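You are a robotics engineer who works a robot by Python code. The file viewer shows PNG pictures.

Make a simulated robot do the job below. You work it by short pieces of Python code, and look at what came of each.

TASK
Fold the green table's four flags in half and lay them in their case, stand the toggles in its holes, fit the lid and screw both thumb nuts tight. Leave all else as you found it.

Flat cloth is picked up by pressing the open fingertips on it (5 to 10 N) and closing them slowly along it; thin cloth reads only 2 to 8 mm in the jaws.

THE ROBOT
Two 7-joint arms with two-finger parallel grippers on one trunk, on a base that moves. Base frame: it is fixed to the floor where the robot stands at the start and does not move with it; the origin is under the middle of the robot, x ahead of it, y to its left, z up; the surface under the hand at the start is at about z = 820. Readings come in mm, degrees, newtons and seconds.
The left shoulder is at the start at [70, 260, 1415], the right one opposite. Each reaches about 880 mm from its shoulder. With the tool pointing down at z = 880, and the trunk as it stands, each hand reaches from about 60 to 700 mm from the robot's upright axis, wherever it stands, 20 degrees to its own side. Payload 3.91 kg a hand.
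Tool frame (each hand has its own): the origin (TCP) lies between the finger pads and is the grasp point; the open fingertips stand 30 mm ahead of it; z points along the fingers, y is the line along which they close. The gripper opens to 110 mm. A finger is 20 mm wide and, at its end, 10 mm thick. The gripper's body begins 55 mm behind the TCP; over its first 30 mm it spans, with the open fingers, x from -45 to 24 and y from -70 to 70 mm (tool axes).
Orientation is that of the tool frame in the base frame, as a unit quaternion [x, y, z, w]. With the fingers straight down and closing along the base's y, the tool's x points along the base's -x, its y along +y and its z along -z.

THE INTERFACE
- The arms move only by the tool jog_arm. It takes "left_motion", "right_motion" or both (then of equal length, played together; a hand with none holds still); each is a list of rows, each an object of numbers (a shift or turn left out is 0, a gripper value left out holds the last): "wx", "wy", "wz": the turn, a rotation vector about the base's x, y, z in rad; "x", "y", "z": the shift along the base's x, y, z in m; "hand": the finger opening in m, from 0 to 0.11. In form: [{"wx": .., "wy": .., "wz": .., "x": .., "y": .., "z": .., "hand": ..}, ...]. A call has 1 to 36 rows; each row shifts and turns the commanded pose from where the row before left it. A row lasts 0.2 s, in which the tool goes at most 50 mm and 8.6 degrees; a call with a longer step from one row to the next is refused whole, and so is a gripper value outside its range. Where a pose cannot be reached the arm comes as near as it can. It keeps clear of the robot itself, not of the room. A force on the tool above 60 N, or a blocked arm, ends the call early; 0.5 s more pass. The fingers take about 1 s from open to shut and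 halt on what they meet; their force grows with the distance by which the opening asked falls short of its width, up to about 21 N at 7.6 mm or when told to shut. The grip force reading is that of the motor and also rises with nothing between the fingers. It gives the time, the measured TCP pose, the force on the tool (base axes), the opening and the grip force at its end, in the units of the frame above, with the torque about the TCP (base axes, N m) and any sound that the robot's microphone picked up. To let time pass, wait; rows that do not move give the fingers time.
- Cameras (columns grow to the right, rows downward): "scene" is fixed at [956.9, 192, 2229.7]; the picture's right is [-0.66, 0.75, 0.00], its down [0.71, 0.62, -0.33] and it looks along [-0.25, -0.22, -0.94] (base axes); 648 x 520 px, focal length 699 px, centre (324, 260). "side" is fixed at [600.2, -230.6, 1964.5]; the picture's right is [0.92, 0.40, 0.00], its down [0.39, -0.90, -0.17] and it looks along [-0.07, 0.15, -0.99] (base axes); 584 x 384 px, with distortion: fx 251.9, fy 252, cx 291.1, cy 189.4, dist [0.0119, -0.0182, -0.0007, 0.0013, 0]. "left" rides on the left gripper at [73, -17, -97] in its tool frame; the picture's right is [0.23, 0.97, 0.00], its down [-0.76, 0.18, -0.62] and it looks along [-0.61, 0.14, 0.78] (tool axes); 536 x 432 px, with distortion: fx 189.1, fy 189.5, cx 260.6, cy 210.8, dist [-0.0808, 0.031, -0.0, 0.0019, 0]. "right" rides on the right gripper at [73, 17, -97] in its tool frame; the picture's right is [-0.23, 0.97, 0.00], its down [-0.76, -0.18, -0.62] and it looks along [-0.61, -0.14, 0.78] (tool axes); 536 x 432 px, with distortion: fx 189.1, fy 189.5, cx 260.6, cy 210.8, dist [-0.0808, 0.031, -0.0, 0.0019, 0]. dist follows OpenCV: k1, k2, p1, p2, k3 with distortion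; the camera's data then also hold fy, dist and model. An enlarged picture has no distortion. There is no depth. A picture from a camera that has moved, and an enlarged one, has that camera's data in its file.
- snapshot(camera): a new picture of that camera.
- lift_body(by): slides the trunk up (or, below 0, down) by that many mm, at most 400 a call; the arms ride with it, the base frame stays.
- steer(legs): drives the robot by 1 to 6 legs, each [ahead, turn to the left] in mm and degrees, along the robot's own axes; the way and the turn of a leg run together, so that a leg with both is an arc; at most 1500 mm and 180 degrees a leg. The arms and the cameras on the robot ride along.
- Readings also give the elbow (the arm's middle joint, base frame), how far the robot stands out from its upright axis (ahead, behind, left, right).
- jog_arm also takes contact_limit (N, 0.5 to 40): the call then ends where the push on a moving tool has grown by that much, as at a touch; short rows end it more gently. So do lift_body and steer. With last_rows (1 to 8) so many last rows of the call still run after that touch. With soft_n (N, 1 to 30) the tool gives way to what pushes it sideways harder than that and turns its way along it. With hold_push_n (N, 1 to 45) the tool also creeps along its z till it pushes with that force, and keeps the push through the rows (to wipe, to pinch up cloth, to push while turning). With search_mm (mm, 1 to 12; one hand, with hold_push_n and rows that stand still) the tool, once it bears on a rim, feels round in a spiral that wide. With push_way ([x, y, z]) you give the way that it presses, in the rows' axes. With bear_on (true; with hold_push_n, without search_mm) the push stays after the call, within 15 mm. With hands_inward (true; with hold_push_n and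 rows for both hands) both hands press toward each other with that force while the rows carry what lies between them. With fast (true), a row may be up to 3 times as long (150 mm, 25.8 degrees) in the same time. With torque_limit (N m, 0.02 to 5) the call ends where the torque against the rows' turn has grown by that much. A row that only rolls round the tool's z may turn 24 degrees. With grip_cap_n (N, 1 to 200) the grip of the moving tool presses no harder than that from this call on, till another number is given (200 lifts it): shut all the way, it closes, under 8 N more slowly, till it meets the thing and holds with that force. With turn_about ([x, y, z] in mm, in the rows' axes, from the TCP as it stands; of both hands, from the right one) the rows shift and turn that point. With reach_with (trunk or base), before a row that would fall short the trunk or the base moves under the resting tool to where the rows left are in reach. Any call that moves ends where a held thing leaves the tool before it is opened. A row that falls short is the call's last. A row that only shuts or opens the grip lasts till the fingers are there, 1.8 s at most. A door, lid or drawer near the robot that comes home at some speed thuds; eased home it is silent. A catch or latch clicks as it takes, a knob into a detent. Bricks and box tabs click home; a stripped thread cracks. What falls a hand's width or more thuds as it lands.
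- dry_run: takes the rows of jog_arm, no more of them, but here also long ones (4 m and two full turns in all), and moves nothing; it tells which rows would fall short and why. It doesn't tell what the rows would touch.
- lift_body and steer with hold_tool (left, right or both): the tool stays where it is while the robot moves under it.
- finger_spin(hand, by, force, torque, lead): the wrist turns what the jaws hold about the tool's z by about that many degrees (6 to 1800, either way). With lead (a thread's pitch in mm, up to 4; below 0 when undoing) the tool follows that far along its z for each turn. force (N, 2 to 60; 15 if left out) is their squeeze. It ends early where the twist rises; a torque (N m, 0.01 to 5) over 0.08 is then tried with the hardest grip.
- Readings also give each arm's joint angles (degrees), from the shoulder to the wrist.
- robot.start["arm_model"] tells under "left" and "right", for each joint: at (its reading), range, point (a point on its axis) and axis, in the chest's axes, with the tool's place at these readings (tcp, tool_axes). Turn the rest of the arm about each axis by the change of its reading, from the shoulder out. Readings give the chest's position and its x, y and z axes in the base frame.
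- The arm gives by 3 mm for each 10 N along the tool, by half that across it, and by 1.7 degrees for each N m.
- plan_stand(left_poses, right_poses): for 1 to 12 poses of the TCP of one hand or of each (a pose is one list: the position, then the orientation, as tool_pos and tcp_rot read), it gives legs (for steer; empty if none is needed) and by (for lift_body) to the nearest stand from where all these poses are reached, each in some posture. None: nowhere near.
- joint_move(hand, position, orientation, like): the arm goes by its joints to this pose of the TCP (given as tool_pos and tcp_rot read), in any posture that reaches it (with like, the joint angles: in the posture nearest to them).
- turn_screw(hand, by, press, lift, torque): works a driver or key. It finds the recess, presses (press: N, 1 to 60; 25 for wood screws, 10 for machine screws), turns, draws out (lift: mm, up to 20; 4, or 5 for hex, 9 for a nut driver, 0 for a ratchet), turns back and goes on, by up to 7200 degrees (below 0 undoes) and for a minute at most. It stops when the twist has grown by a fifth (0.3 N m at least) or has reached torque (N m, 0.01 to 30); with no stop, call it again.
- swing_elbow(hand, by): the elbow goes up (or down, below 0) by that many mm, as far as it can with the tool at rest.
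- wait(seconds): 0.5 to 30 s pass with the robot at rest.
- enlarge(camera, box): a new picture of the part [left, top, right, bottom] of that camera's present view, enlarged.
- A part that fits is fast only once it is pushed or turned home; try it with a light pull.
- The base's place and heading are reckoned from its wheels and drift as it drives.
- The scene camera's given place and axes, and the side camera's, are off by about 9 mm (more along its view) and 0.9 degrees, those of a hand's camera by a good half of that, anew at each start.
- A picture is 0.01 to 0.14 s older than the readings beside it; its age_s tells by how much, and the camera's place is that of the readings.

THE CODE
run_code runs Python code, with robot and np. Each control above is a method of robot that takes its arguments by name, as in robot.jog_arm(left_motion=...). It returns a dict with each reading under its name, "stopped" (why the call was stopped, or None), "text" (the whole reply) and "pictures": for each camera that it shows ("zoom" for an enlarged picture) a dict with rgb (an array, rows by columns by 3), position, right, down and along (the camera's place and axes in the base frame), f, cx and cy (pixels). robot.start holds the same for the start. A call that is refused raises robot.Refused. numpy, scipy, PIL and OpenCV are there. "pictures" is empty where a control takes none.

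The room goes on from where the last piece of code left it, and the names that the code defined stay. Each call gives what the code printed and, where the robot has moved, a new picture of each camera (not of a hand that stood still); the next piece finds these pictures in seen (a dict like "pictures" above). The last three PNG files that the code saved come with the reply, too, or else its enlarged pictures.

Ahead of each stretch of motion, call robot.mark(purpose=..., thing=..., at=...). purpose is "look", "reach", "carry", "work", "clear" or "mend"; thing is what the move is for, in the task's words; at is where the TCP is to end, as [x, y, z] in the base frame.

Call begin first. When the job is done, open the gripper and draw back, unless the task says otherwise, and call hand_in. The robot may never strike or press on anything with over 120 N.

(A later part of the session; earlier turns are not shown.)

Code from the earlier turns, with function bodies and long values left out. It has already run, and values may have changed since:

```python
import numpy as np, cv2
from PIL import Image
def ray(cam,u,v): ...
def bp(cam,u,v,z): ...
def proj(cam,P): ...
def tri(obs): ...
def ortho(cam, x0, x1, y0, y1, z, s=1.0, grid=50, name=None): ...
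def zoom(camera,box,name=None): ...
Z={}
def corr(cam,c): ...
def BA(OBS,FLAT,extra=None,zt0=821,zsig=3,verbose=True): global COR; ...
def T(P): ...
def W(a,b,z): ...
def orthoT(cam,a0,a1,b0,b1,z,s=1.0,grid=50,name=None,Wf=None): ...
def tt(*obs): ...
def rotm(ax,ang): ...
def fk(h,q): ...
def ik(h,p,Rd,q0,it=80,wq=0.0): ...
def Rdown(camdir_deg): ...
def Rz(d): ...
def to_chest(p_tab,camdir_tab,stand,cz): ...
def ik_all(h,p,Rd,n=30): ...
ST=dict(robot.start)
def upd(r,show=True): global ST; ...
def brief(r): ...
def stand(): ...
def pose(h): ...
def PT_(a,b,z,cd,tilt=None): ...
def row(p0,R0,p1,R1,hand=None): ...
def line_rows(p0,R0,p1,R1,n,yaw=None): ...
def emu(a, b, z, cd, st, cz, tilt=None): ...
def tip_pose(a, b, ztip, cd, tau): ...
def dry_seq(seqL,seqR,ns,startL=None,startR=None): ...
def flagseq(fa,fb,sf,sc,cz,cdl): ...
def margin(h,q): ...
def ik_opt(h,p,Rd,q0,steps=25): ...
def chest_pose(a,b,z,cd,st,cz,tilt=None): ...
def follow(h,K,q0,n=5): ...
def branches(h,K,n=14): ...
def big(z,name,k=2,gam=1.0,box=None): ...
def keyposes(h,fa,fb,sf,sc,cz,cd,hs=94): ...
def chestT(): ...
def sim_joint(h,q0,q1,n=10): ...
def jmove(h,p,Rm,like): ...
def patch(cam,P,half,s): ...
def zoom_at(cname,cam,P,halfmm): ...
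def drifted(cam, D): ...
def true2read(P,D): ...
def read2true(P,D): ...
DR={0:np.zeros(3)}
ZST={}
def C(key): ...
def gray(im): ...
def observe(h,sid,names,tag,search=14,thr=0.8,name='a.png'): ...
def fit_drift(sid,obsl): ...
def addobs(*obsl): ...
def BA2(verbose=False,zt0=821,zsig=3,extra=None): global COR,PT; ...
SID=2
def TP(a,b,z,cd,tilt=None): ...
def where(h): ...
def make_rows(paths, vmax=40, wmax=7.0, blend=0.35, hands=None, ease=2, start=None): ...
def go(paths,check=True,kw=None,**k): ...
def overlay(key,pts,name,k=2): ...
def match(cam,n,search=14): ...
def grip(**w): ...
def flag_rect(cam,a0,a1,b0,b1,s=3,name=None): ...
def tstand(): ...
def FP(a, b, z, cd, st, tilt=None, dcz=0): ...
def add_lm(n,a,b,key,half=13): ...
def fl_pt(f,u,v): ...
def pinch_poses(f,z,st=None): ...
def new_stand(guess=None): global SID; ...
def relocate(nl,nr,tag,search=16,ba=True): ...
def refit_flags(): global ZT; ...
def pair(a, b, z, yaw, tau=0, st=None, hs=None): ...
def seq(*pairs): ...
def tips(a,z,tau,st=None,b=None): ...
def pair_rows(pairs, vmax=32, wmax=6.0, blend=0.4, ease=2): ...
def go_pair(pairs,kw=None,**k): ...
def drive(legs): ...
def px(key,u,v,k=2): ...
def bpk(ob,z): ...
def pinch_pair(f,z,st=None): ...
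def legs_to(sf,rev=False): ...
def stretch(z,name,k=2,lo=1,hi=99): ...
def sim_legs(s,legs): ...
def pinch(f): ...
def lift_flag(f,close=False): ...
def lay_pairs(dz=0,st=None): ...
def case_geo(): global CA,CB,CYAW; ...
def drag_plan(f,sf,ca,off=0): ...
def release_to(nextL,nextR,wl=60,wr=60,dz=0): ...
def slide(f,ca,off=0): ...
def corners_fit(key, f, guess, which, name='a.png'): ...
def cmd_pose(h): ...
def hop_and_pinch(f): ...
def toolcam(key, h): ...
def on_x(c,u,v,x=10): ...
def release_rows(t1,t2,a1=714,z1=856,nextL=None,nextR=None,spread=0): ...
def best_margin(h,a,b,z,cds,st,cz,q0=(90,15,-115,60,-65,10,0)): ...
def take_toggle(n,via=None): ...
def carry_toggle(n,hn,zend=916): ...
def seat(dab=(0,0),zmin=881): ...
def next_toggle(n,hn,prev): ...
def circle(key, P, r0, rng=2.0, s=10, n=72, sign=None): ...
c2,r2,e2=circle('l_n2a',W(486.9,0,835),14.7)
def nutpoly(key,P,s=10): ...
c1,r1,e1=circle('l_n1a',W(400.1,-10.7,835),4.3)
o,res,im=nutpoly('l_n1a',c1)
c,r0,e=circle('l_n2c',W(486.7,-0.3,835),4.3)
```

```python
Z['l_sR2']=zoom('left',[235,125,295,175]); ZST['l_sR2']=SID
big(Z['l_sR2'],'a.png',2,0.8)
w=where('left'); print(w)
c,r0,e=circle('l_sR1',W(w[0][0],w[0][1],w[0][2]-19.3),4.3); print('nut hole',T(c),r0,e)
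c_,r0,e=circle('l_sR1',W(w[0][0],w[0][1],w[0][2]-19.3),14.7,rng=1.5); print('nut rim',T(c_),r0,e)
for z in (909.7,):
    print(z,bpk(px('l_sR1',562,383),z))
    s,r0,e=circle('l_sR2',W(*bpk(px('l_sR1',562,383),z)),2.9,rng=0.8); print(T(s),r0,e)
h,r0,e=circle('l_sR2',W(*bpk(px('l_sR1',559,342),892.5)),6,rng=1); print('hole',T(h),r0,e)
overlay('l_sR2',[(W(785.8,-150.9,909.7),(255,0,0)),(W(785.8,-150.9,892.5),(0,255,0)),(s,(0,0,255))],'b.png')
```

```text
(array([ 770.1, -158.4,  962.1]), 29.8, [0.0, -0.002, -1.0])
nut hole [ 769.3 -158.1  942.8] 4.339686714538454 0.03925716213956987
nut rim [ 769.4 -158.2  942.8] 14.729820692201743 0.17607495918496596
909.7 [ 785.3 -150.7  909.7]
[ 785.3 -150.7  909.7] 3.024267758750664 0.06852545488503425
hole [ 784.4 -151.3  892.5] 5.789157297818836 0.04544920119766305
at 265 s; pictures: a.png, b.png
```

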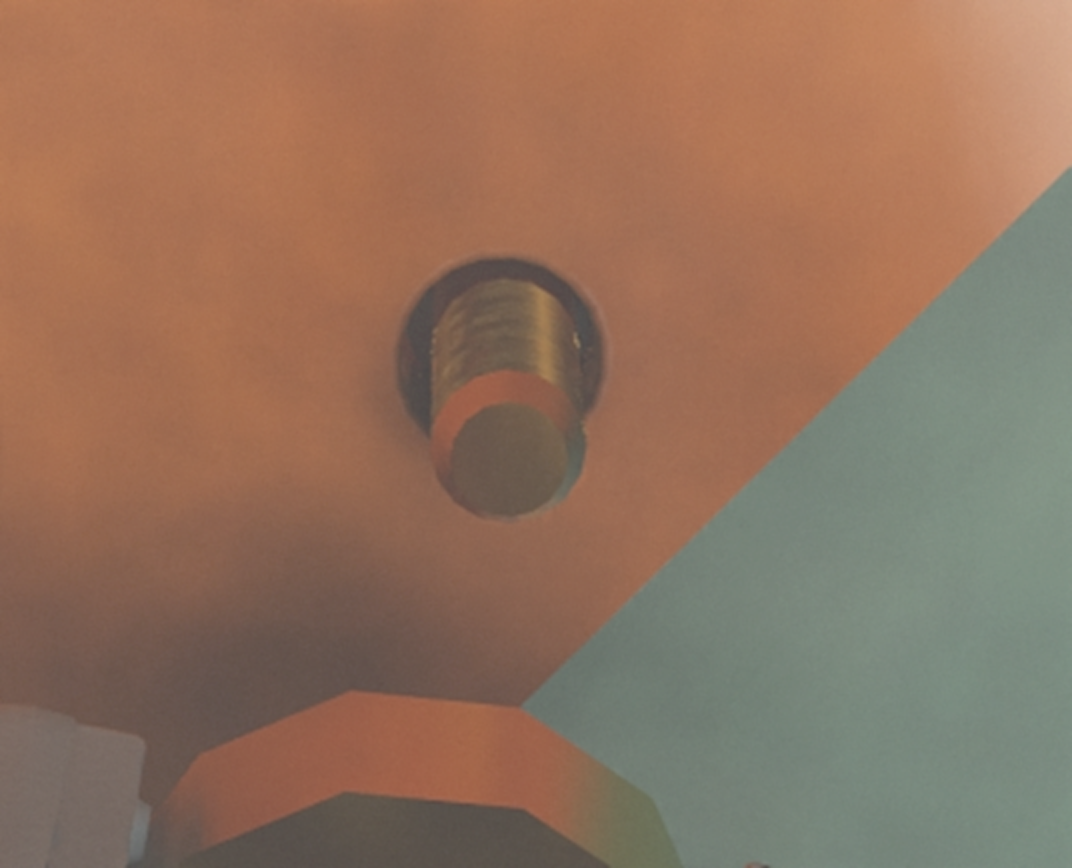

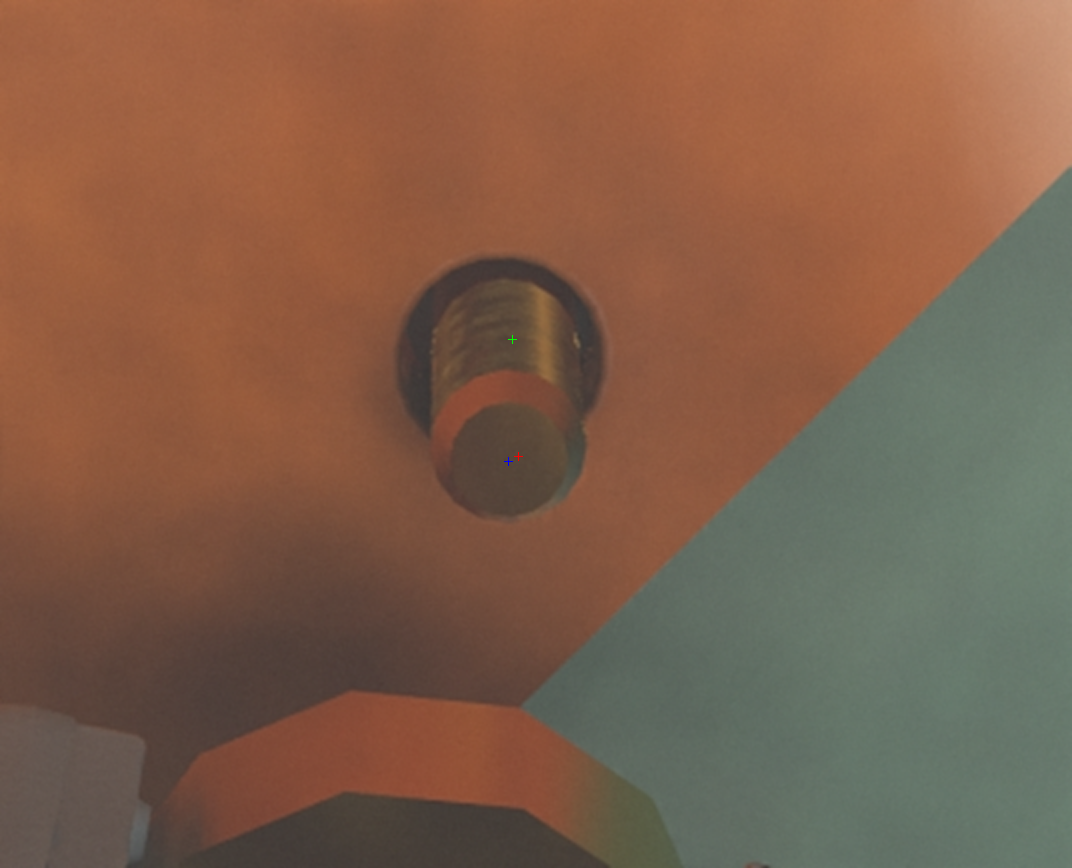

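```python
r=go({'left':[TP(786.05,-150.95,955,30),TP(786.05,-150.95,949,30)]},vmax=10,blend=0.4,ease=1)
w=where('left')[0]
d=(786.05-w[0],-150.95-w[1]); print(d)
dv=Rz(-DR[SID][2])@W(d[0],d[1],0)/1000
rows=[{'z':-0.002} for i in range(8)]; rows[0].update(x=float(dv[0]),y=float(dv[1]))
r=upd(robot.jog_arm(left_motion=rows,contact_limit=3)); print(where('left')); print(r['text'])
Z['l_sR3']=zoom('left',[190,100,330,220]); ZST['l_sR3']=SID
big(Z['l_sR3'],'a.png',2,0.8)
```

```text
t 265.9 stopped: None
  left T [ 779.5 -172.4  949.1] camdir 28.3 zT [0.0, -0.002, -1.0] F [-0.3 -0.3 -0.3] w 27.2 g 21.1 q [  93.1   14.1 -132.2   40.3  -62.6   32.6    5.7]
  right T [ 425.  -548.  1010.1] camdir -136.2 zT [0.001, -0.004, -1.0] F [-0.2 -0.1  0.1] w 12.9 g 0.1 q [ 101.7   17.2 -115.3   78.2  -70.8   15.1   73. ]
  stand [ 32.9 -49.5 -34.4] chest z 1278.3
  true left (array([ 785.5, -151.1,  949.1]), 29.9, [0.0, -0.002, -1.0]) err [-0.5 -0.3  0.1]
(np.float64(0.5282479399741078), np.float64(0.18097719359204234))
t 268.0 stopped: None
  left T [ 780.  -172.2  931.9] camdir 28.3 zT [-0.002, -0.0, -1.0] F [-0.8 -0.3 -1.7] w 27.3 g 21.4 q [  91.    13.4 -132.8   38.   -61.3   33.     5.5]
  right T [ 424.9 -548.1 1010.1] camdir -136.2 zT [0.001, -0.004, -1.0] F [-0.1 -0.2  0.2] w 12.9 g 0.0 q [ 101.7   17.2 -115.3   78.2  -70.8   15.1   73. ]
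  stand [ 32.9 -49.5 -34.4] chest z 1278.2
(array([ 786. , -150.9,  931.9]), 29.9, [-0.002, -0.0, -1.0])
t: 268.0
left_tool_pos: [796.1, 64.8, 931.9]
left_tcp_rot: [0.923, 0.386, -0.001, 0.0]
left_ft_force: [-0.7, -0.5, -1.7]
left_moment: [0.11, 0.04, 0.0]
left_width: 27.3
left_grasp_force: 21.4
left_joint angles: [91.0, 13.4, -132.8, 38.0, -61.3, 33.0, 5.5]
left_elbow: [566.0, 139.0, 1264.0]
right_tool_pos: [567.3, -398.9, 1010.1]
right_tcp_rot: [-0.507, 0.862, -0.002, 0.0]
right_ft_force: [0.0, -0.2, 0.2]
right_moment: [0.04, 0.0, 0.0]
right_width: 12.9
right_grasp_force: 0.0
right_joint angles: [101.7, 17.2, -115.3, 78.2, -70.8, 15.1, 73.0]
right_elbow: [360.0, -500.0, 1340.1]
left joints allow a turn about the tool's z of: [190.0, -180.0]
trunk travel left (down, up): [-789.0, 151.0]
robot x, y, heading: [46.0, -37.6, -17.3]
stands out: [740.0, 280.0, 420.0, 430.0]
chest position: [46.7, -41.2, 1278.2]
chest axes: [[0.9554, -0.2955, -0.0003], [0.2955, 0.9554, -0.0001], [0.0003, 0.0, 1.0]]
stops so far: 1
at 268 s; pictures: scene, left, side, a.png
```

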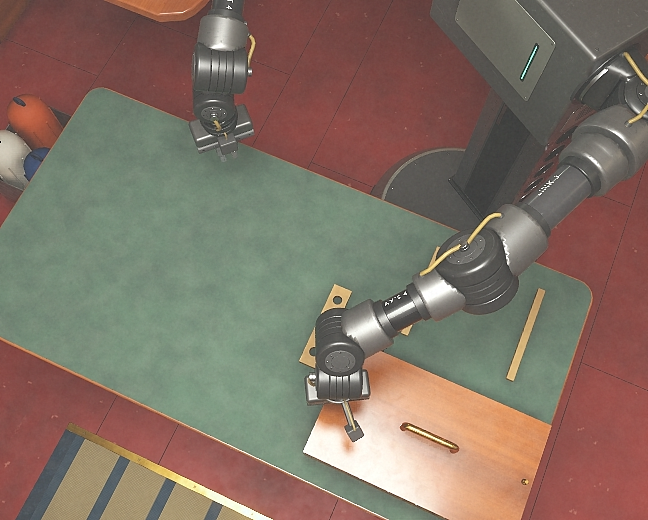

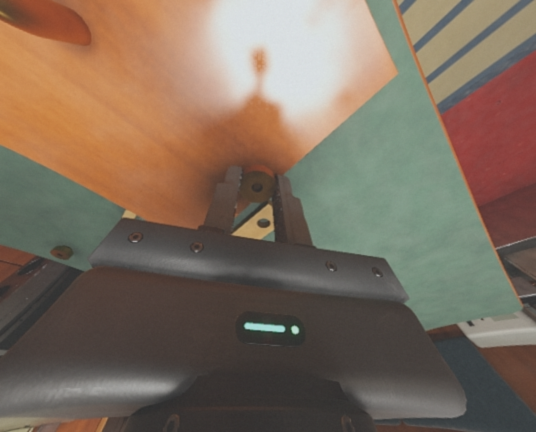

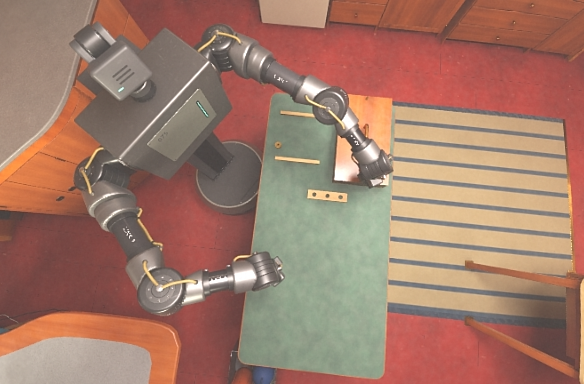

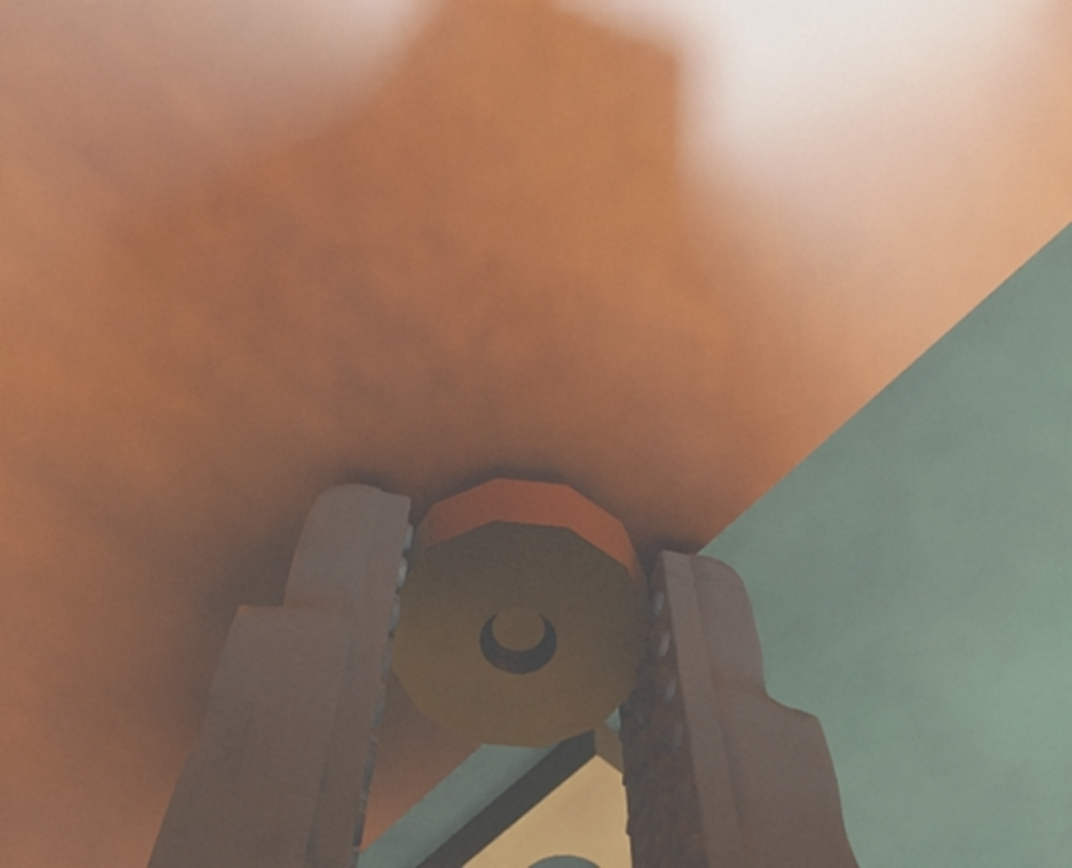

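```python
rows=[{'z':-0.0012} for i in range(7)]
r=upd(robot.jog_arm(left_motion=rows,contact_limit=3)); print(where('left')); print(r['text'][:600])
Z['l_sR4']=zoom('left',[190,100,330,220]); ZST['l_sR4']=SID
big(Z['l_sR4'],'a.png',2,0.8)
```

```text
t 269.2 stopped: stopped in row 4 (left hand): the force on the tool changed by as much as was asked; the commanded pose now lies on the row's line, as far along as the tool got
  left T [ 779.9 -172.1  931.9] camdir 28.3 zT [0.0, -0.002, -1.0] F [-0.4 -0.8  0.6] w 27.2 g 20.8 q [  91.    13.4 -132.8   38.   -61.2   33.     5.5]
  right T [ 424.7 -548.  1010.1] camdir -136.2 zT [0.001, -0.004, -1.0] F [-0.1 -0.2  0.1] w 12.9 g 0.0 q [ 101.7   17.2 -115.3   78.2  -70.8   15.1   73. ]
  stand [ 32.9 -49.5 -34.4] chest z 1278.2
(array([ 785.9, -150.8,  931.9]), 29.9, [0.0, -0.002, -1.0])
t: 269.2
left_tool_pos: [796.0, 64.8, 931.9]
left_tcp_rot: [0.923, 0.386, 0.0, 0.001]
left_ft_force: [-0.1, -0.9, 0.6]
left_moment: [0.1, 0.05, -0.01]
left_width: 27.2
left_grasp_force: 20.8
left_joint angles: [91.0, 13.4, -132.8, 38.0, -61.2, 33.0, 5.5]
left_elbow: [566.0, 139.0, 1264.0]
right_tool_pos: [567.1, -398.9, 1010.1]
right_tcp_rot: [-0.507, 0.862, -0.002, 0.0]
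right_ft_force: [0.0, -0.2, 0.1]
right_moment: [0.04, 0.0, -0.01]
right_width: 12.9
right_grasp_force: 0.0
right_joint angles: [101.7, 17.2, -115.3, 78.2, -70.8, 15.1, 73.0]
right_elbow: [360.0, -500.0, 1340.1]
left joints all
at 269 s; pictures: scene, side, a.png
```

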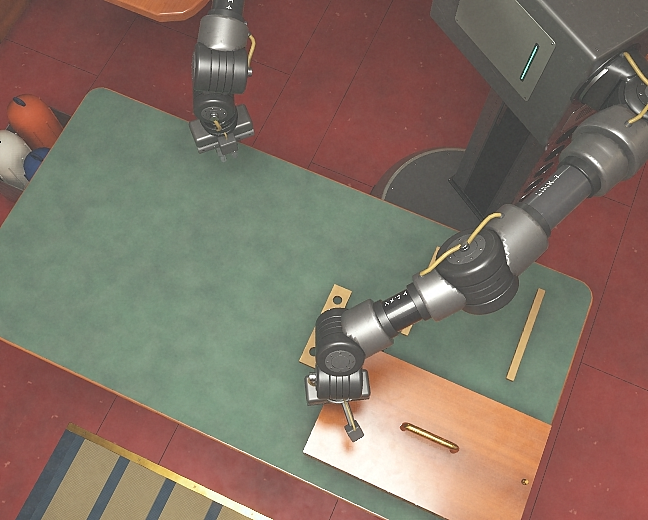

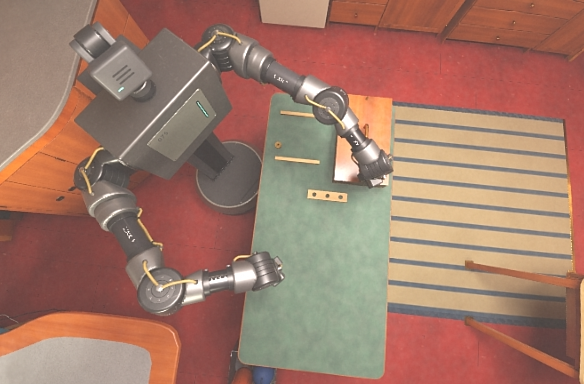

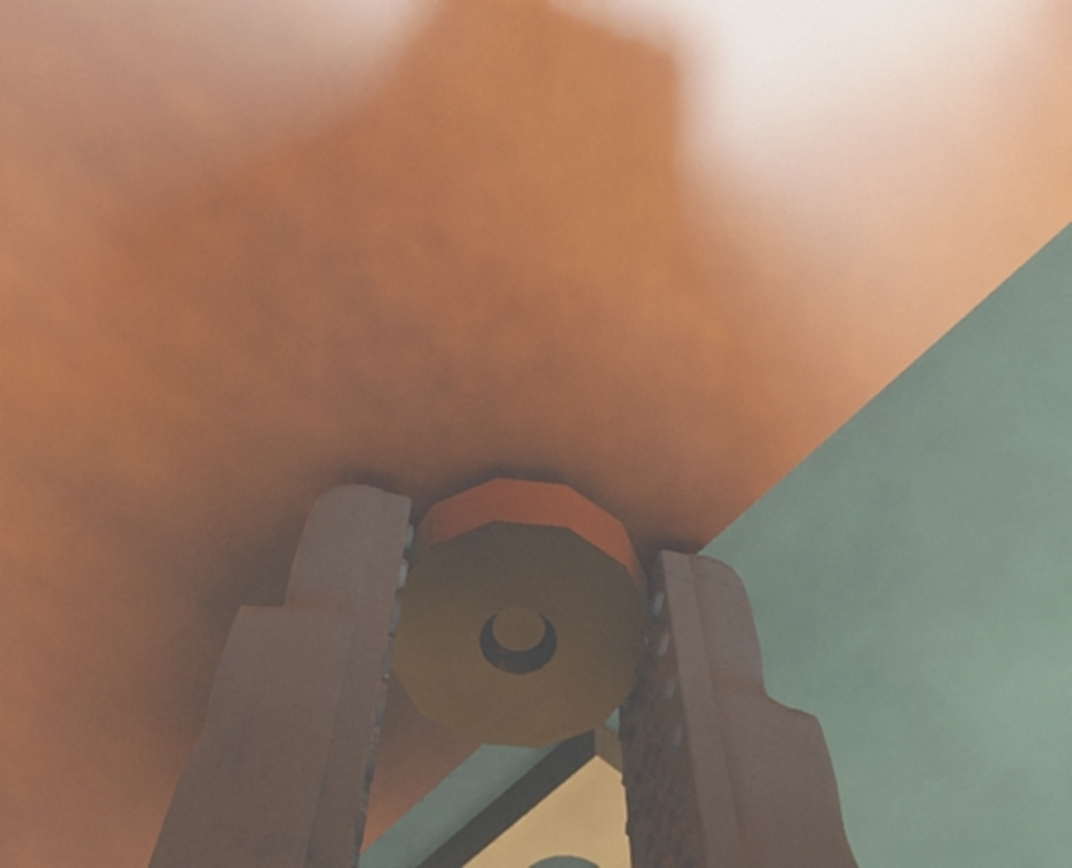

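```python
robot.mark(purpose='work',thing='thumb nut',at=[float(x) for x in TP(785.9,-150.8,926.3,30)[0]])
r=upd(robot.finger_spin(hand='left',by=720,force=15,torque=0.5,lead=1.25)); print(where('left')); print(r['text'])
Z['l_sR5']=zoom('left',[190,100,330,220]); ZST['l_sR5']=SID
big(Z['l_sR5'],'a.png',2,0.8)
```

```text
t 299.8 stopped: None
  left T [ 779.3 -172.4  929.6] camdir 28.5 zT [-0.011, -0.009, -1.0] F [-0.2 -0.2  0.1] w 42.4 g 0.1 q [  83.8    6.1 -124.2   12.1  -74.7   33.1  -15. ]
  right T [ 424.8 -548.2 1010. ] camdir -136.2 zT [0.001, -0.004, -1.0] F [-0.1 -0.3  0.3] w 12.9 g 0.0 q [ 101.6   17.2 -115.3   78.2  -70.8   15.    73. ]
  stand [ 33.  -49.5 -34.4] chest z 1278.7
(array([ 785.3, -151.1,  929.6]), 30.1, [-0.011, -0.009, -1.0])
t: 299.8
left_tool_pos: [795.5, 64.4, 929.6]
left_tcp_rot: [0.922, 0.388, -0.006, 0.004]
left_ft_force: [-0.1, -0.2, 0.1]
left_mean force: [-0.9, -0.24, -0.82]
left_moment: [0.03, 0.01, 0.0]
left_width: 42.4
left_grasp_force: 0.1
left_joint angles: [83.8, 6.1, -124.2, 12.1, -74.7, 33.1, -15.0]
left_elbow: [553.0, 90.0, 1221.0]
right_tool_pos: [567.2, -399.1, 1010.0]
right_tcp_rot: [-0.507, 0.862, -0.002, 0.0]
right_ft_force: [0.0, -0.3, 0.3]
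right_mean force: [0.08, -0.29, 0.34]
right_moment: [0.04, 0.01, 0.0]
right_width: 12.9
right_grasp_force: 0.0
right_joint angles: [101.6, 17.2, -115.3, 78.2, -70.8, 15.0, 73.0]
right_elbow: [360.0, -500.0, 1340.1]
trunk travel left (down, up): [-788.0, 152.0]
robot x, y, heading: [46.1, -37.6, -17.3]
stands out: [740.0, 280.0, 420.0, 430.0]
chest position: [46.6, -41.3, 1278.7]
chest axes: [[0.9553, -0.2955, -0.0002], [0.2955, 0.9553, 0.0], [0.0002, -0.0001, 1.0]]
stops so far: 1
fingers rolled: 720.0
strokes: 6
at 300 s; pictures: scene, left, side, a.png
```

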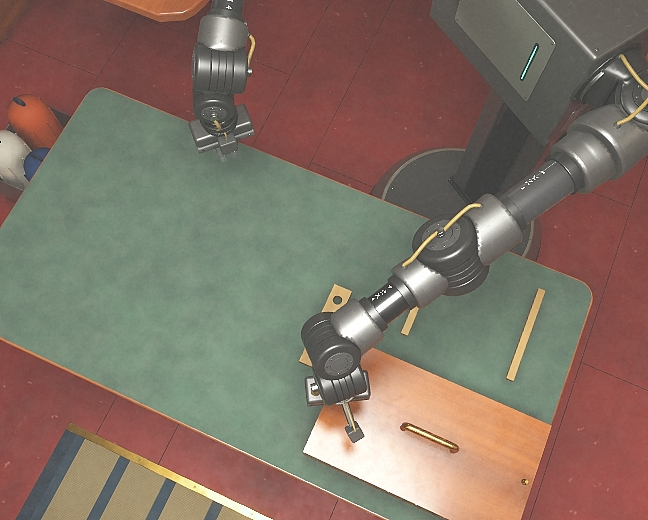

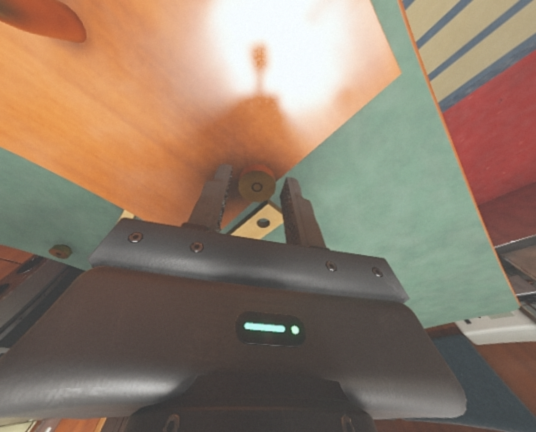

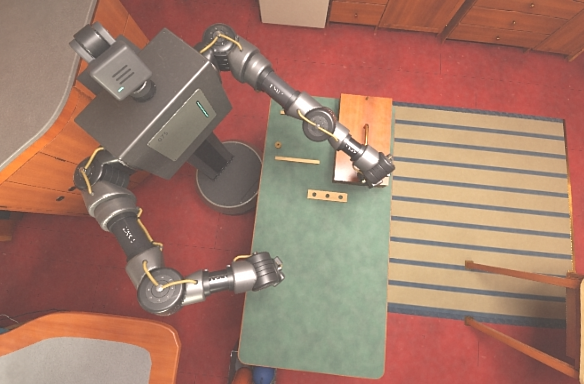

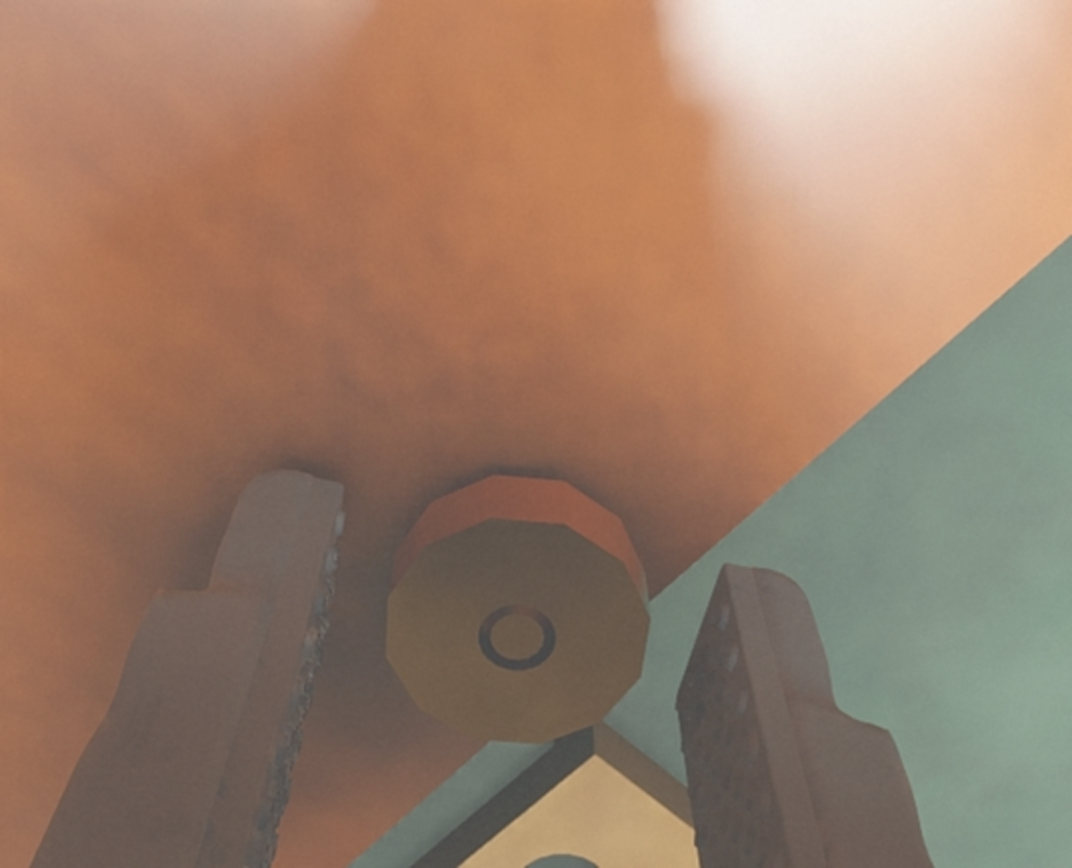

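```python
r=upd(robot.finger_spin(hand='left',by=1440,force=15,torque=0.5,lead=1.25)); print(where('left')); print(r['text'])
Z['l_sR6']=zoom('left',[190,100,330,220]); ZST['l_sR6']=SID
big(Z['l_sR6'],'a.png',2,0.8)
```

```text
t 326.5 stopped: the twist at the wrist rose to the torque asked for
  left T [ 781.2 -171.9  927.1] camdir 14.3 zT [-0.014, -0.01, -1.0] F [-0.4 -0.3  0. ] w 43.1 g 0.1 q [  85.6    9.1 -125.4   20.7  -71.1   32.5  -23. ]
  right T [ 424.9 -548.1 1010.1] camdir -136.2 zT [0.001, -0.004, -1.0] F [ 0.1 -0.2  0.4] w 12.9 g 0.1 q [ 101.7   17.2 -115.3   78.2  -70.8   15.    73. ]
  stand [ 32.9 -49.5 -34.4] chest z 1278.7
(array([ 787.2, -150.6,  927.1]), 15.9, [-0.014, -0.01, -1.0])
t: 326.5
left_tool_pos: [797.2, 65.4, 927.1]
left_tcp_rot: [0.963, 0.271, -0.007, 0.005]
left_ft_force: [-0.3, -0.4, 0.0]
left_mean force: [-0.13, -0.2, 0.35]
left_moment: [0.05, -0.03, 0.0]
left_width: 43.1
left_grasp_force: 0.1
left_joint angles: [85.6, 9.1, -125.4, 20.7, -71.1, 32.5, -23.0]
left_elbow: [559.0, 109.0, 1232.1]
right_tool_pos: [567.3, -398.9, 1010.1]
right_tcp_rot: [-0.507, 0.862, -0.002, 0.0]
right_ft_force: [0.2, -0.2, 0.4]
right_mean force: [0.14, -0.19, 0.39]
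right_moment: [0.04, 0.04, 0.0]
right_width: 12.9
right_grasp_force: 0.1
right_joint angles: [101.7, 17.2, -115.3, 78.2, -70.8, 15.0, 73.0]
right_elbow: [360.0, -500.0, 1340.1]
trunk travel left (down, up): [-789.0, 151.0]
robot x, y, heading: [46.0, -37.6, -17.3]
stands out: [740.0, 280.0, 420.0, 430.0]
chest position: [46.8, -41.2, 1278.7]
chest axes: [[0.9553, -0.2955, -0.0003], [0.2955, 0.9553, -0.0001], [0.0003, 0.0, 1.0]]
stops so far: 1
fingers rolled: 364.0
strokes: 6
stopped: the twist at the wrist rose to the torque asked for
at 327 s; pictures: scene, left, side, a.png
```

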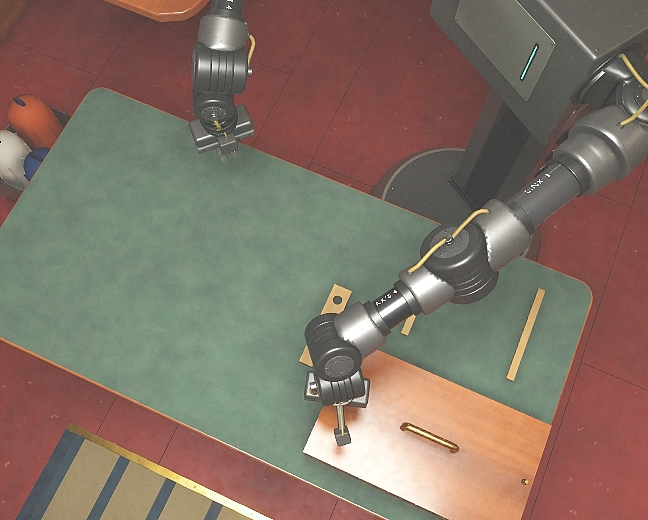

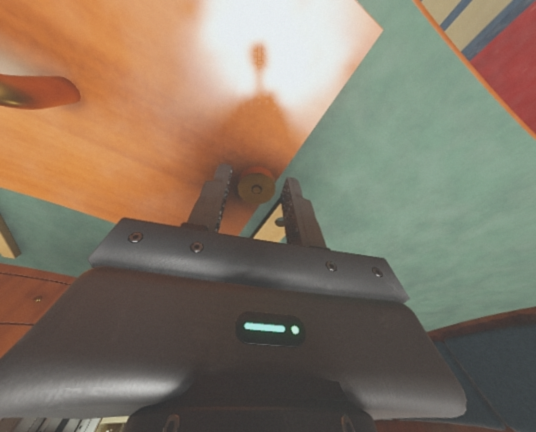

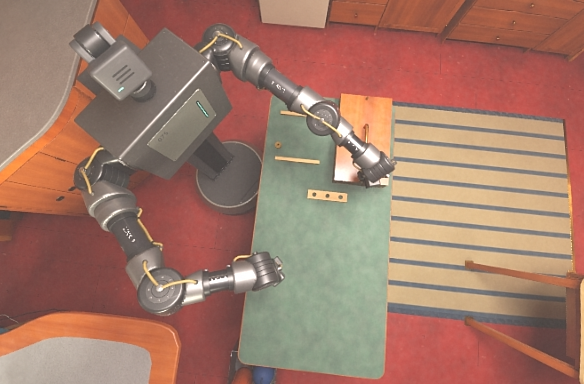

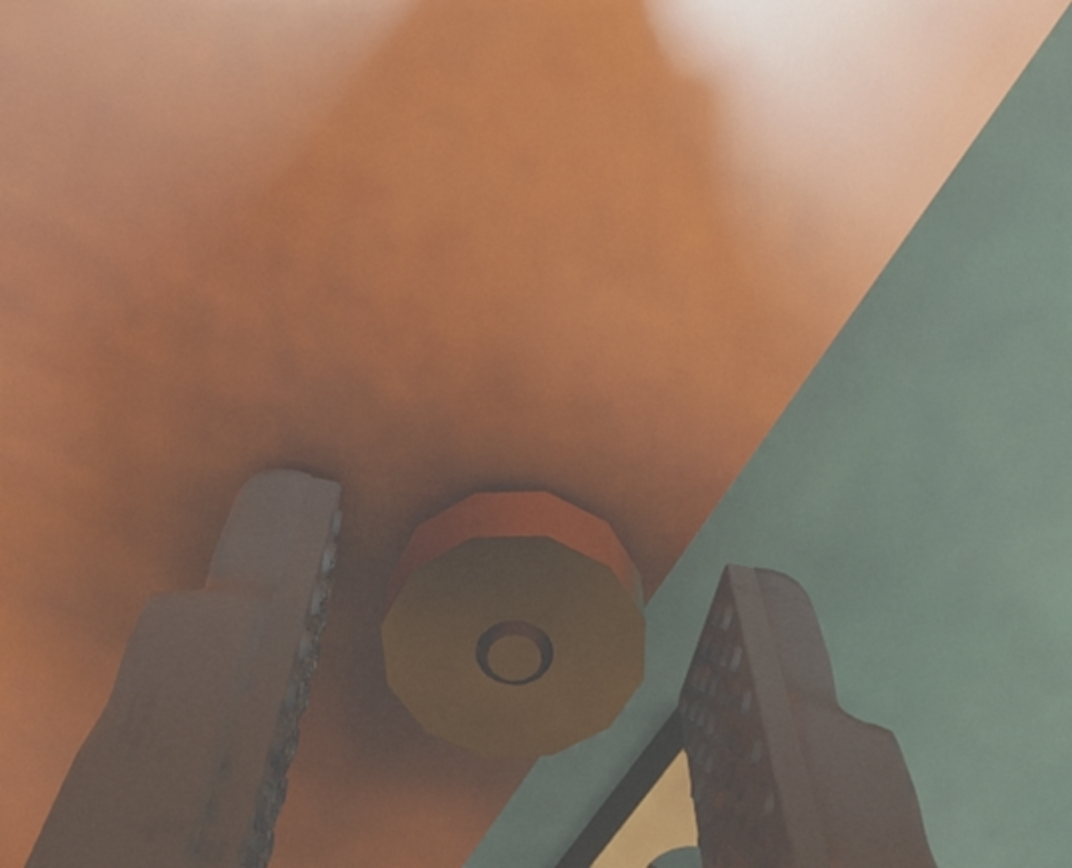

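```python
def nut_height(key,P0):
    out=[]
    for z in (P0[2]-2,P0[2],P0[2]+2):
        cam=C(key); 
        # keep the same ray
        q=proj(cam,W(*P0)); P=bp(cam,q[0],q[1],z)
        c,r,e=circle(key,P,14.75,rng=1.2); out.append((z,T(c),round(r,3),round(e,3)))
    return out
for key,P in (('l_n2b',(486.4,-0.2,835)),('l_n2a',(486.7,-0.3,835)),('l_sR4',(785.3,-150.7,912.6)),('l_sR5',(785.3,-150.7,910)),('l_sR6',(785.3,-150.7,908.8))):
    print(key,nut_height(key,P))
for key,uv in (('l_sR4',(518,630)),('l_sR5',(517,636)),('l_sR6',(514,658))):
    print(key,bpk(px(key,*uv),909.7))
print(tt(px('l_sR1',562,383),px('l_sR6',514,658),px('l_sR5',517,636)))
r=robot.snapshot(camera='right'); Image.fromarray(r['pictures']['right']['rgb']).save('a.png')
Z['sc_sR6']=zoom('scene',[282,345,390,431]); big(Z['sc_sR6'],'b.png',1)
Z['sd_sR6']=zoom('side',[330,140,420,200]); big(Z['sd_sR6'],'c.png',1)
```

```text
l_n2b [(833, array([486.5,  -1.4, 833. ]), np.float64(14.975), 0.119), (835, array([486.4,  -0.2, 835. ]), np.float64(14.742), 0.107), (837, array([486.3,   1. , 837. ]), np.float64(14.501), 0.103)]
l_n2a [(833, array([486.9,  -1.3, 833. ]), np.float64(14.932), 0.114), (835, array([486.7,  -0.3, 835. ]), np.float64(14.744), 0.104), (837, array([486.5,   0.8, 837. ]), np.float64(14.561), 0.101)]
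l_sR4 [(910.6, array([ 784.2, -151.4,  910.6]), np.float64(14.886), 0.174), (912.6, array([ 785.2, -150.6,  912.6]), np.float64(14.663), 0.182), (914.6, array([ 786.1, -149.8,  914.6]), np.float64(14.438), 0.173)]
l_sR5 [(908, array([ 783.4, -151.6,  908. ]), np.float64(14.902), 0.146), (910, array([ 784.4, -150.8,  910. ]), np.float64(14.679), 0.135), (912, array([ 785.4, -150. ,  912. ]), np.float64(14.452), 0.144)]
l_sR6 [(906.8, array([ 784.1, -151.1,  906.8]), np.float64(14.893), 0.107), (908.8, array([ 785.2, -150.5,  908.8]), np.float64(14.657), 0.111), (910.8, array([ 786.4, -149.9,  910.8]), np.float64(14.426), 0.126)]
l_sR4 [ 784.9 -150.8  909.7]
l_sR5 [ 784.5 -150.8  909.7]
l_sR6 [ 785.1 -150.5  909.7]
(array([ 785.4, -150.3,  910.7]), array([0.2, 0.3, 0.4]))
at 327 s; pictures: a.png, b.png, c.png
```

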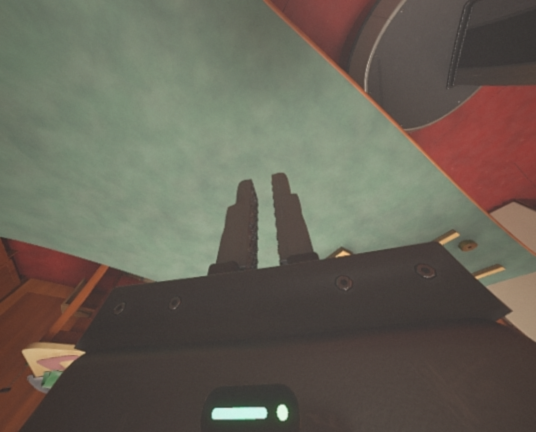

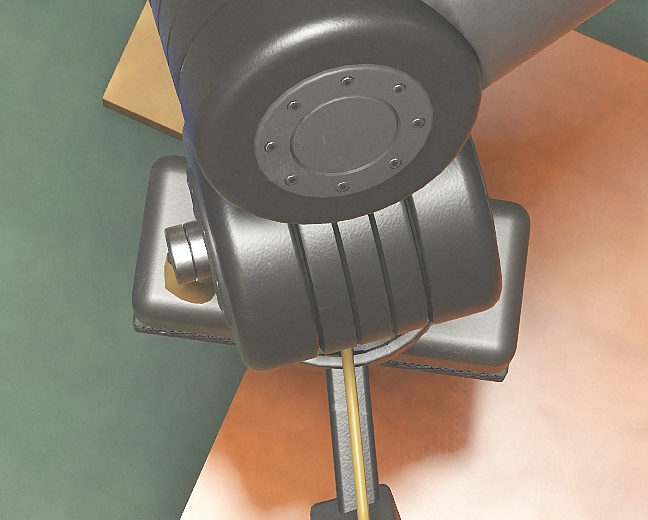

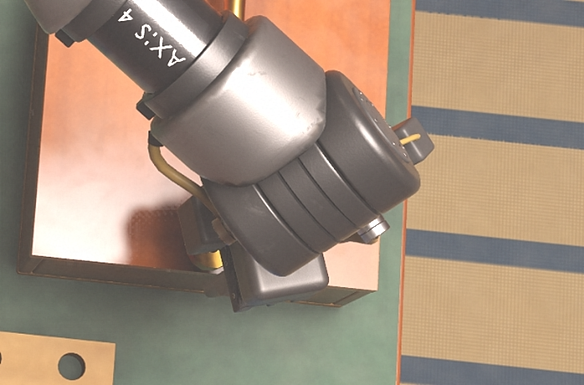

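```python
robot.mark(purpose='reach',thing='second thumb nut',at=[float(x) for x in TP(399.9,-10.7,854.5,79.2)[0]])
r=go({'left':[TP(786,-150.7,968,18),TP(600,-75,960,50),TP(408,-13,898,78),TP(399.9,-10.7,866,79.2)]},vmax=40,blend=0.45,hands={'left':48})
Z['l_n1b']=zoom('left',[190,100,330,220]); ZST['l_n1b']=SID
c,r0,e=circle('l_n1b',W(399.9,-10.7,835),4.3); print(T(c),r0,e); print(nutpoly('l_n1b',c)[1])
big(Z['l_n1b'],'a.png',1,1.0)
```

```text
t 329.8 stopped: None
  left T [396.9 -21.5 866.3] camdir 77.7 zT [0.005, -0.001, -1.0] F [-0.4 -0.1  0. ] w 48.2 g 0.1 q [  80.8   28.9 -124.1  139.7  -69.4  -34.4  128.9]
  right T [ 424.8 -548.2 1010.2] camdir -136.2 zT [0.003, -0.003, -1.0] F [ 0.2 -0.2  0.4] w 12.9 g 0.0 q [ 101.7   17.2 -115.3   78.2  -70.9   15.1   73. ]
  stand [ 32.9 -49.5 -34.4] chest z 1277.8
  true left (array([398.9, -10.9, 866.3]), 79.3, [0.006, -0.001, -1.0]) err [-0.9 -0.5  0.3]
[399.5  -9.9 835. ] 4.8810936101100895 0.6789061041584787
{10: (np.float64(0.014), np.float64(-13.5)), 11: (np.float64(0.297), np.float64(4.4)), 12: (np.float64(0.2), np.float64(6.1)), 13: (np.float64(0.145), np.float64(-5.2)), 14: (np.float64(0.146), np.float64(-1.8))}
at 330 s; pictures: scene, left, side, a.png
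```

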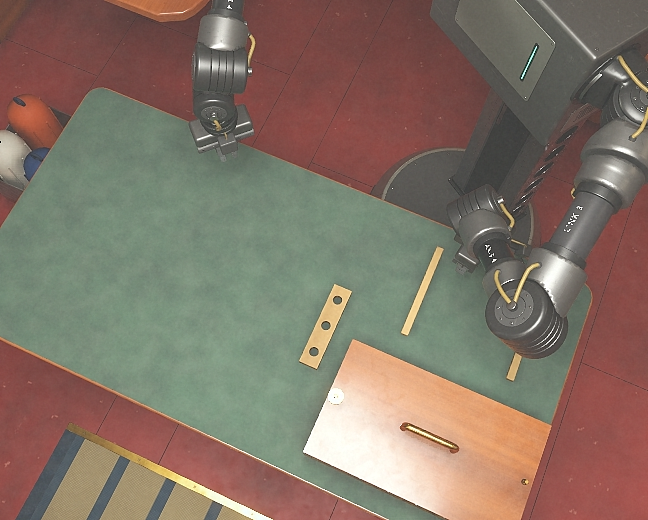

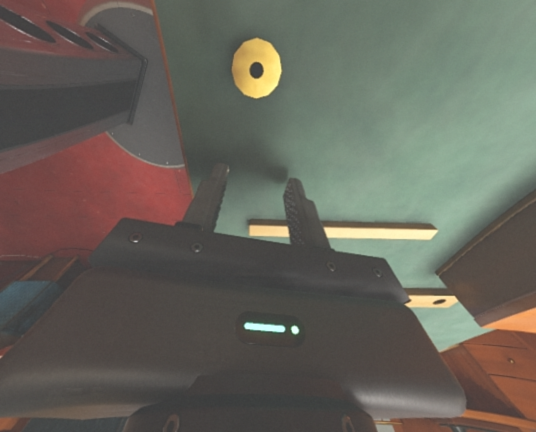

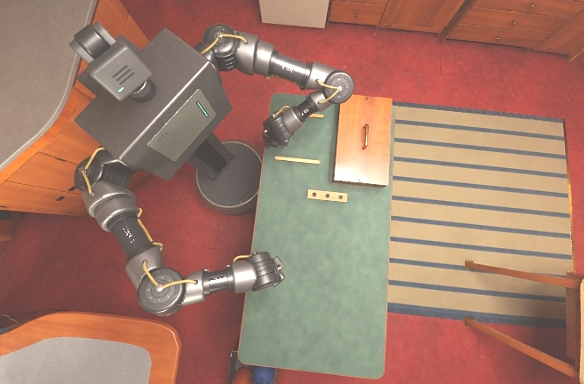

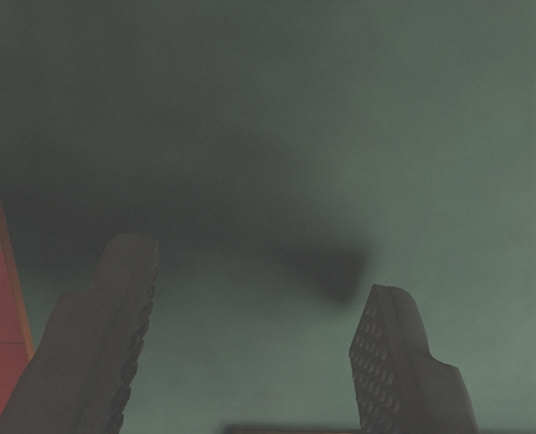

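```python
print(ST['text'])
Z['l_n1c']=zoom('left',[205,20,310,115]); ZST['l_n1c']=SID
big(Z['l_n1c'],'a.png',1,1.0)
print(Z['l_n1c']['rgb'].shape)
r=robot.snapshot(camera='left'); Image.fromarray(r['pictures']['left']['rgb']).save('b.png'); print(r['text'][:200])
Z['l_gap']=zoom('left',[470,290,536,380]); ZST['l_gap']=SID; big(Z['l_gap'],'c.png',2,0.8)
```

```text
t: 329.8
left_tool_pos: [385.7, 96.2, 866.3]
left_tcp_rot: [0.677, 0.736, 0.002, 0.002]
left_ft_force: [-0.4, -0.2, 0.0]
left_moment: [0.04, -0.05, 0.0]
left_width: 48.2
left_grasp_force: 0.1
left_joint angles: [80.8, 28.9, -124.1, 139.7, -69.4, -34.4, 128.9]
left_elbow: [559.0, 240.0, 1206.0]
right_tool_pos: [567.2, -399.1, 1010.2]
right_tcp_rot: [-0.507, 0.862, -0.002, 0.001]
right_ft_force: [0.2, -0.1, 0.4]
right_moment: [0.03, 0.04, 0.0]
right_width: 12.9
right_grasp_force: 0.0
right_joint angles: [101.7, 17.2, -115.3, 78.2, -70.9, 15.1, 73.0]
right_elbow: [360.0, -500.0, 1340.1]
left joints allow a turn about the tool's z of: [300.0, -40.0]
trunk travel left (down, up): [-789.0, 151.0]
robot x, y, heading: [46.0, -37.6, -17.3]
stands out: [660.0, 280.0, 500.0, 430.0]
chest position: [46.5, -41.5, 1277.8]
chest axes: [[0.9554, -0.2954, -0.0002], [0.2954, 0.9554, 0.0002], [0.0001, -0.0002, 1.0]]
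stops so far: 1
(434, 536, 3)
taken
at 330 s; pictures: a.png, b.png, c.png
```

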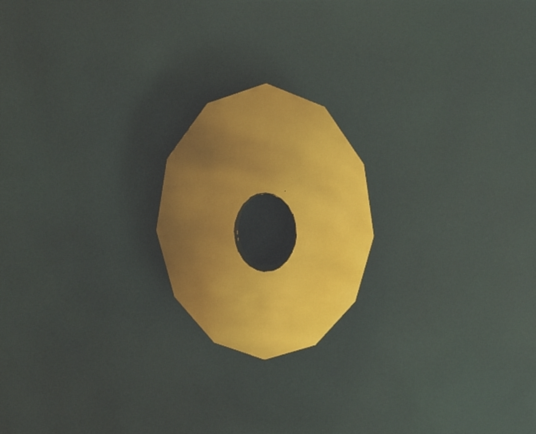

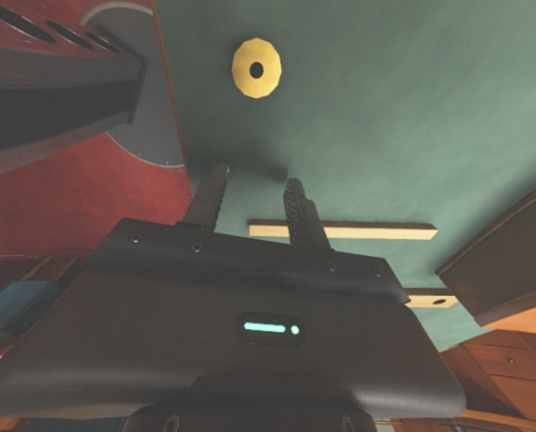

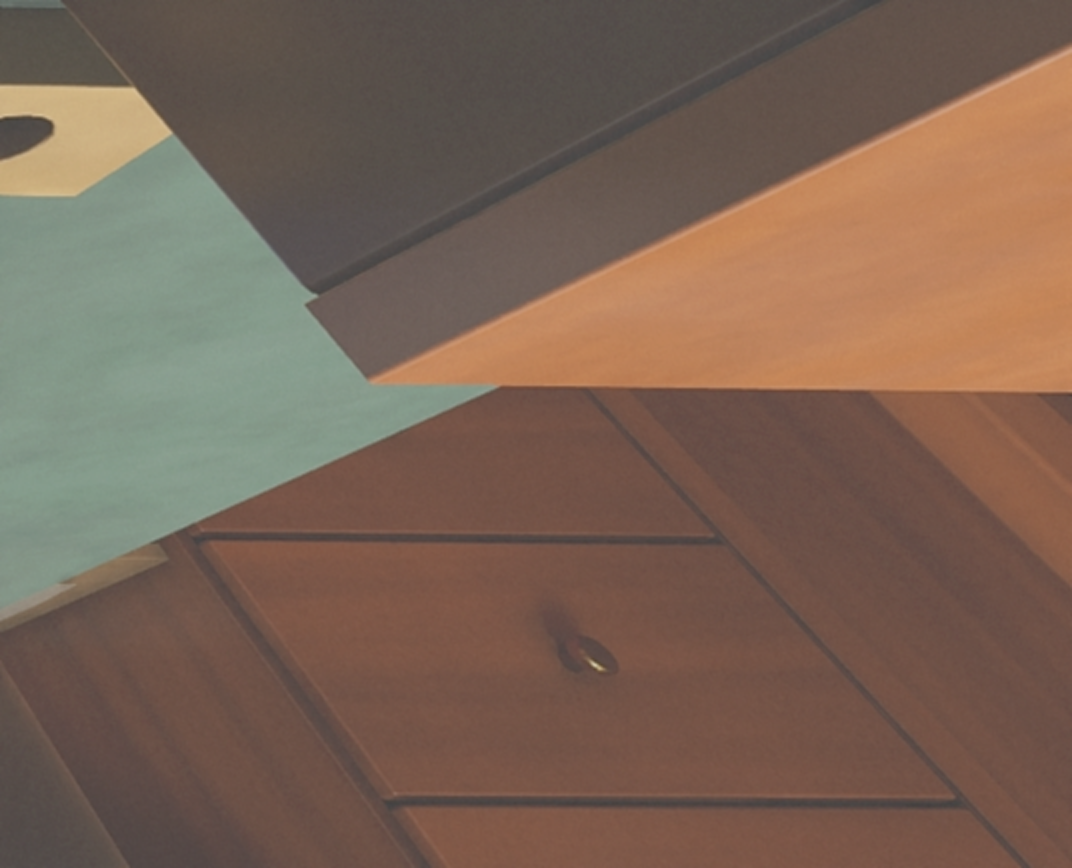

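```python
P=bpk(px('l_n1c',265,232,1),835); print(P)
c,r0,e=circle('l_n1c',W(*P),4.3); print(T(c),r0,e)
print(nut_height('l_n1c',T(c))); print(nutpoly('l_n1c',c)[1])
rows=make_rows({'left':[TP(786,-150.7,968,18),TP(600,-75,960,50),TP(408,-13,898,78),TP(399.9,-10.7,866,79.2)]},vmax=40,blend=0.45,start={'left':TP(787.2,-150.6,927.1,15.9)})['left_motion']
p=TP(787.2,-150.6,927.1,15.9)[0].copy()
for rw in rows:
    p+=1000*np.array([rw['x'],rw['y'],rw['z']]); print(T(read2true(p,DR[SID])), round(np.degrees(rw['wz']),1))
import pprint; pprint.pprint(robot.start['arm_model']['left'])
```

```text
[396.1  64.8 835. ]
[396.1  64.7 835. ] 4.312380401942621 0.015176380027718928
[(np.float64(833.0), array([396.1,  64.7, 833. ]), np.float64(14.939), 0.091), (np.float64(835.0), array([396.1,  64.7, 835. ]), np.float64(14.722), 0.114), (np.float64(837.0), array([396.1,  64.8, 837. ]), np.float64(14.509), 0.108)]
{10: (np.float64(0.004), np.float64(-17.4)), 11: (np.float64(0.001), np.float64(10.5)), 12: (np.float64(0.209), np.float64(0.8)), 13: (np.float64(0.003), np.float64(-9.2)), 14: (np.float64(0.002), np.float64(4.3))}
[ 786.8 -150.6  940.1] 0.7
[ 775.8 -146.4  959.8] 2.8
[ 740.1 -132.   964.8] 6.4
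[ 704.  -117.3  964.5] 6.3
[ 667.9 -102.7  962.7] 6.2
[631.8 -88.6 959.1] 6.0
[595.7 -75.2 953.2] 5.8
[559.7 -62.5 945.3] 5.6
[524.  -50.5 935.4] 5.4
[488.6 -39.  924. ] 5.2
[453.4 -27.7 911.7] 5.1
[419.3 -16.7 896.6] 5.0
[403.1 -11.6 878.6] 2.4
[399.9 -10.7 866. ] 0.5
{'at': [52.9, -7.94, 7.1, 40.46, -73.99, -100.83, 75.67],
 'axis': [[0.0, -1.0, 0.0002],
          [0.6031, 0.0001, 0.7977],
          [-0.79, 0.1382, 0.5973],
          [-0.0348, -0.9828, 0.1813],
          [-0.0469, 0.1829, 0.982],
          [-0.9692, -0.2464, -0.0004],
          [-0.0007, 0.0008, 1.0]],
 'point': [[69.7, 188.0, 0.1],
           [69.7, 260.4, 0.0],
           [159.4, 244.7, -67.8],
           [387.6, 211.9, -201.7],
           [620.8, 200.2, -220.0],
           [639.5, 126.5, -205.4],
           [639.5, 126.4, -260.4]],
 'range': [[-66.0, 170.0],
           [-23.0, 147.0],
           [-147.0, 147.0],
           [2.0, 144.0],
           [-84.0, 84.0],
           [-115.0, 115.0],
           [-172.0, 172.0]],
 'slides': [False, False, False, False, False, False, False],
 'tcp': [639.6, 126.3, -395.4],
 'tool_axes': [[-1.0, 0.0011, -0.0007],
               [0.0011, 1.0, -0.0008],
               [0.0007, -0.0008, -1.0]]}
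at 330 s; pictures: none, as the robot has not moved
```

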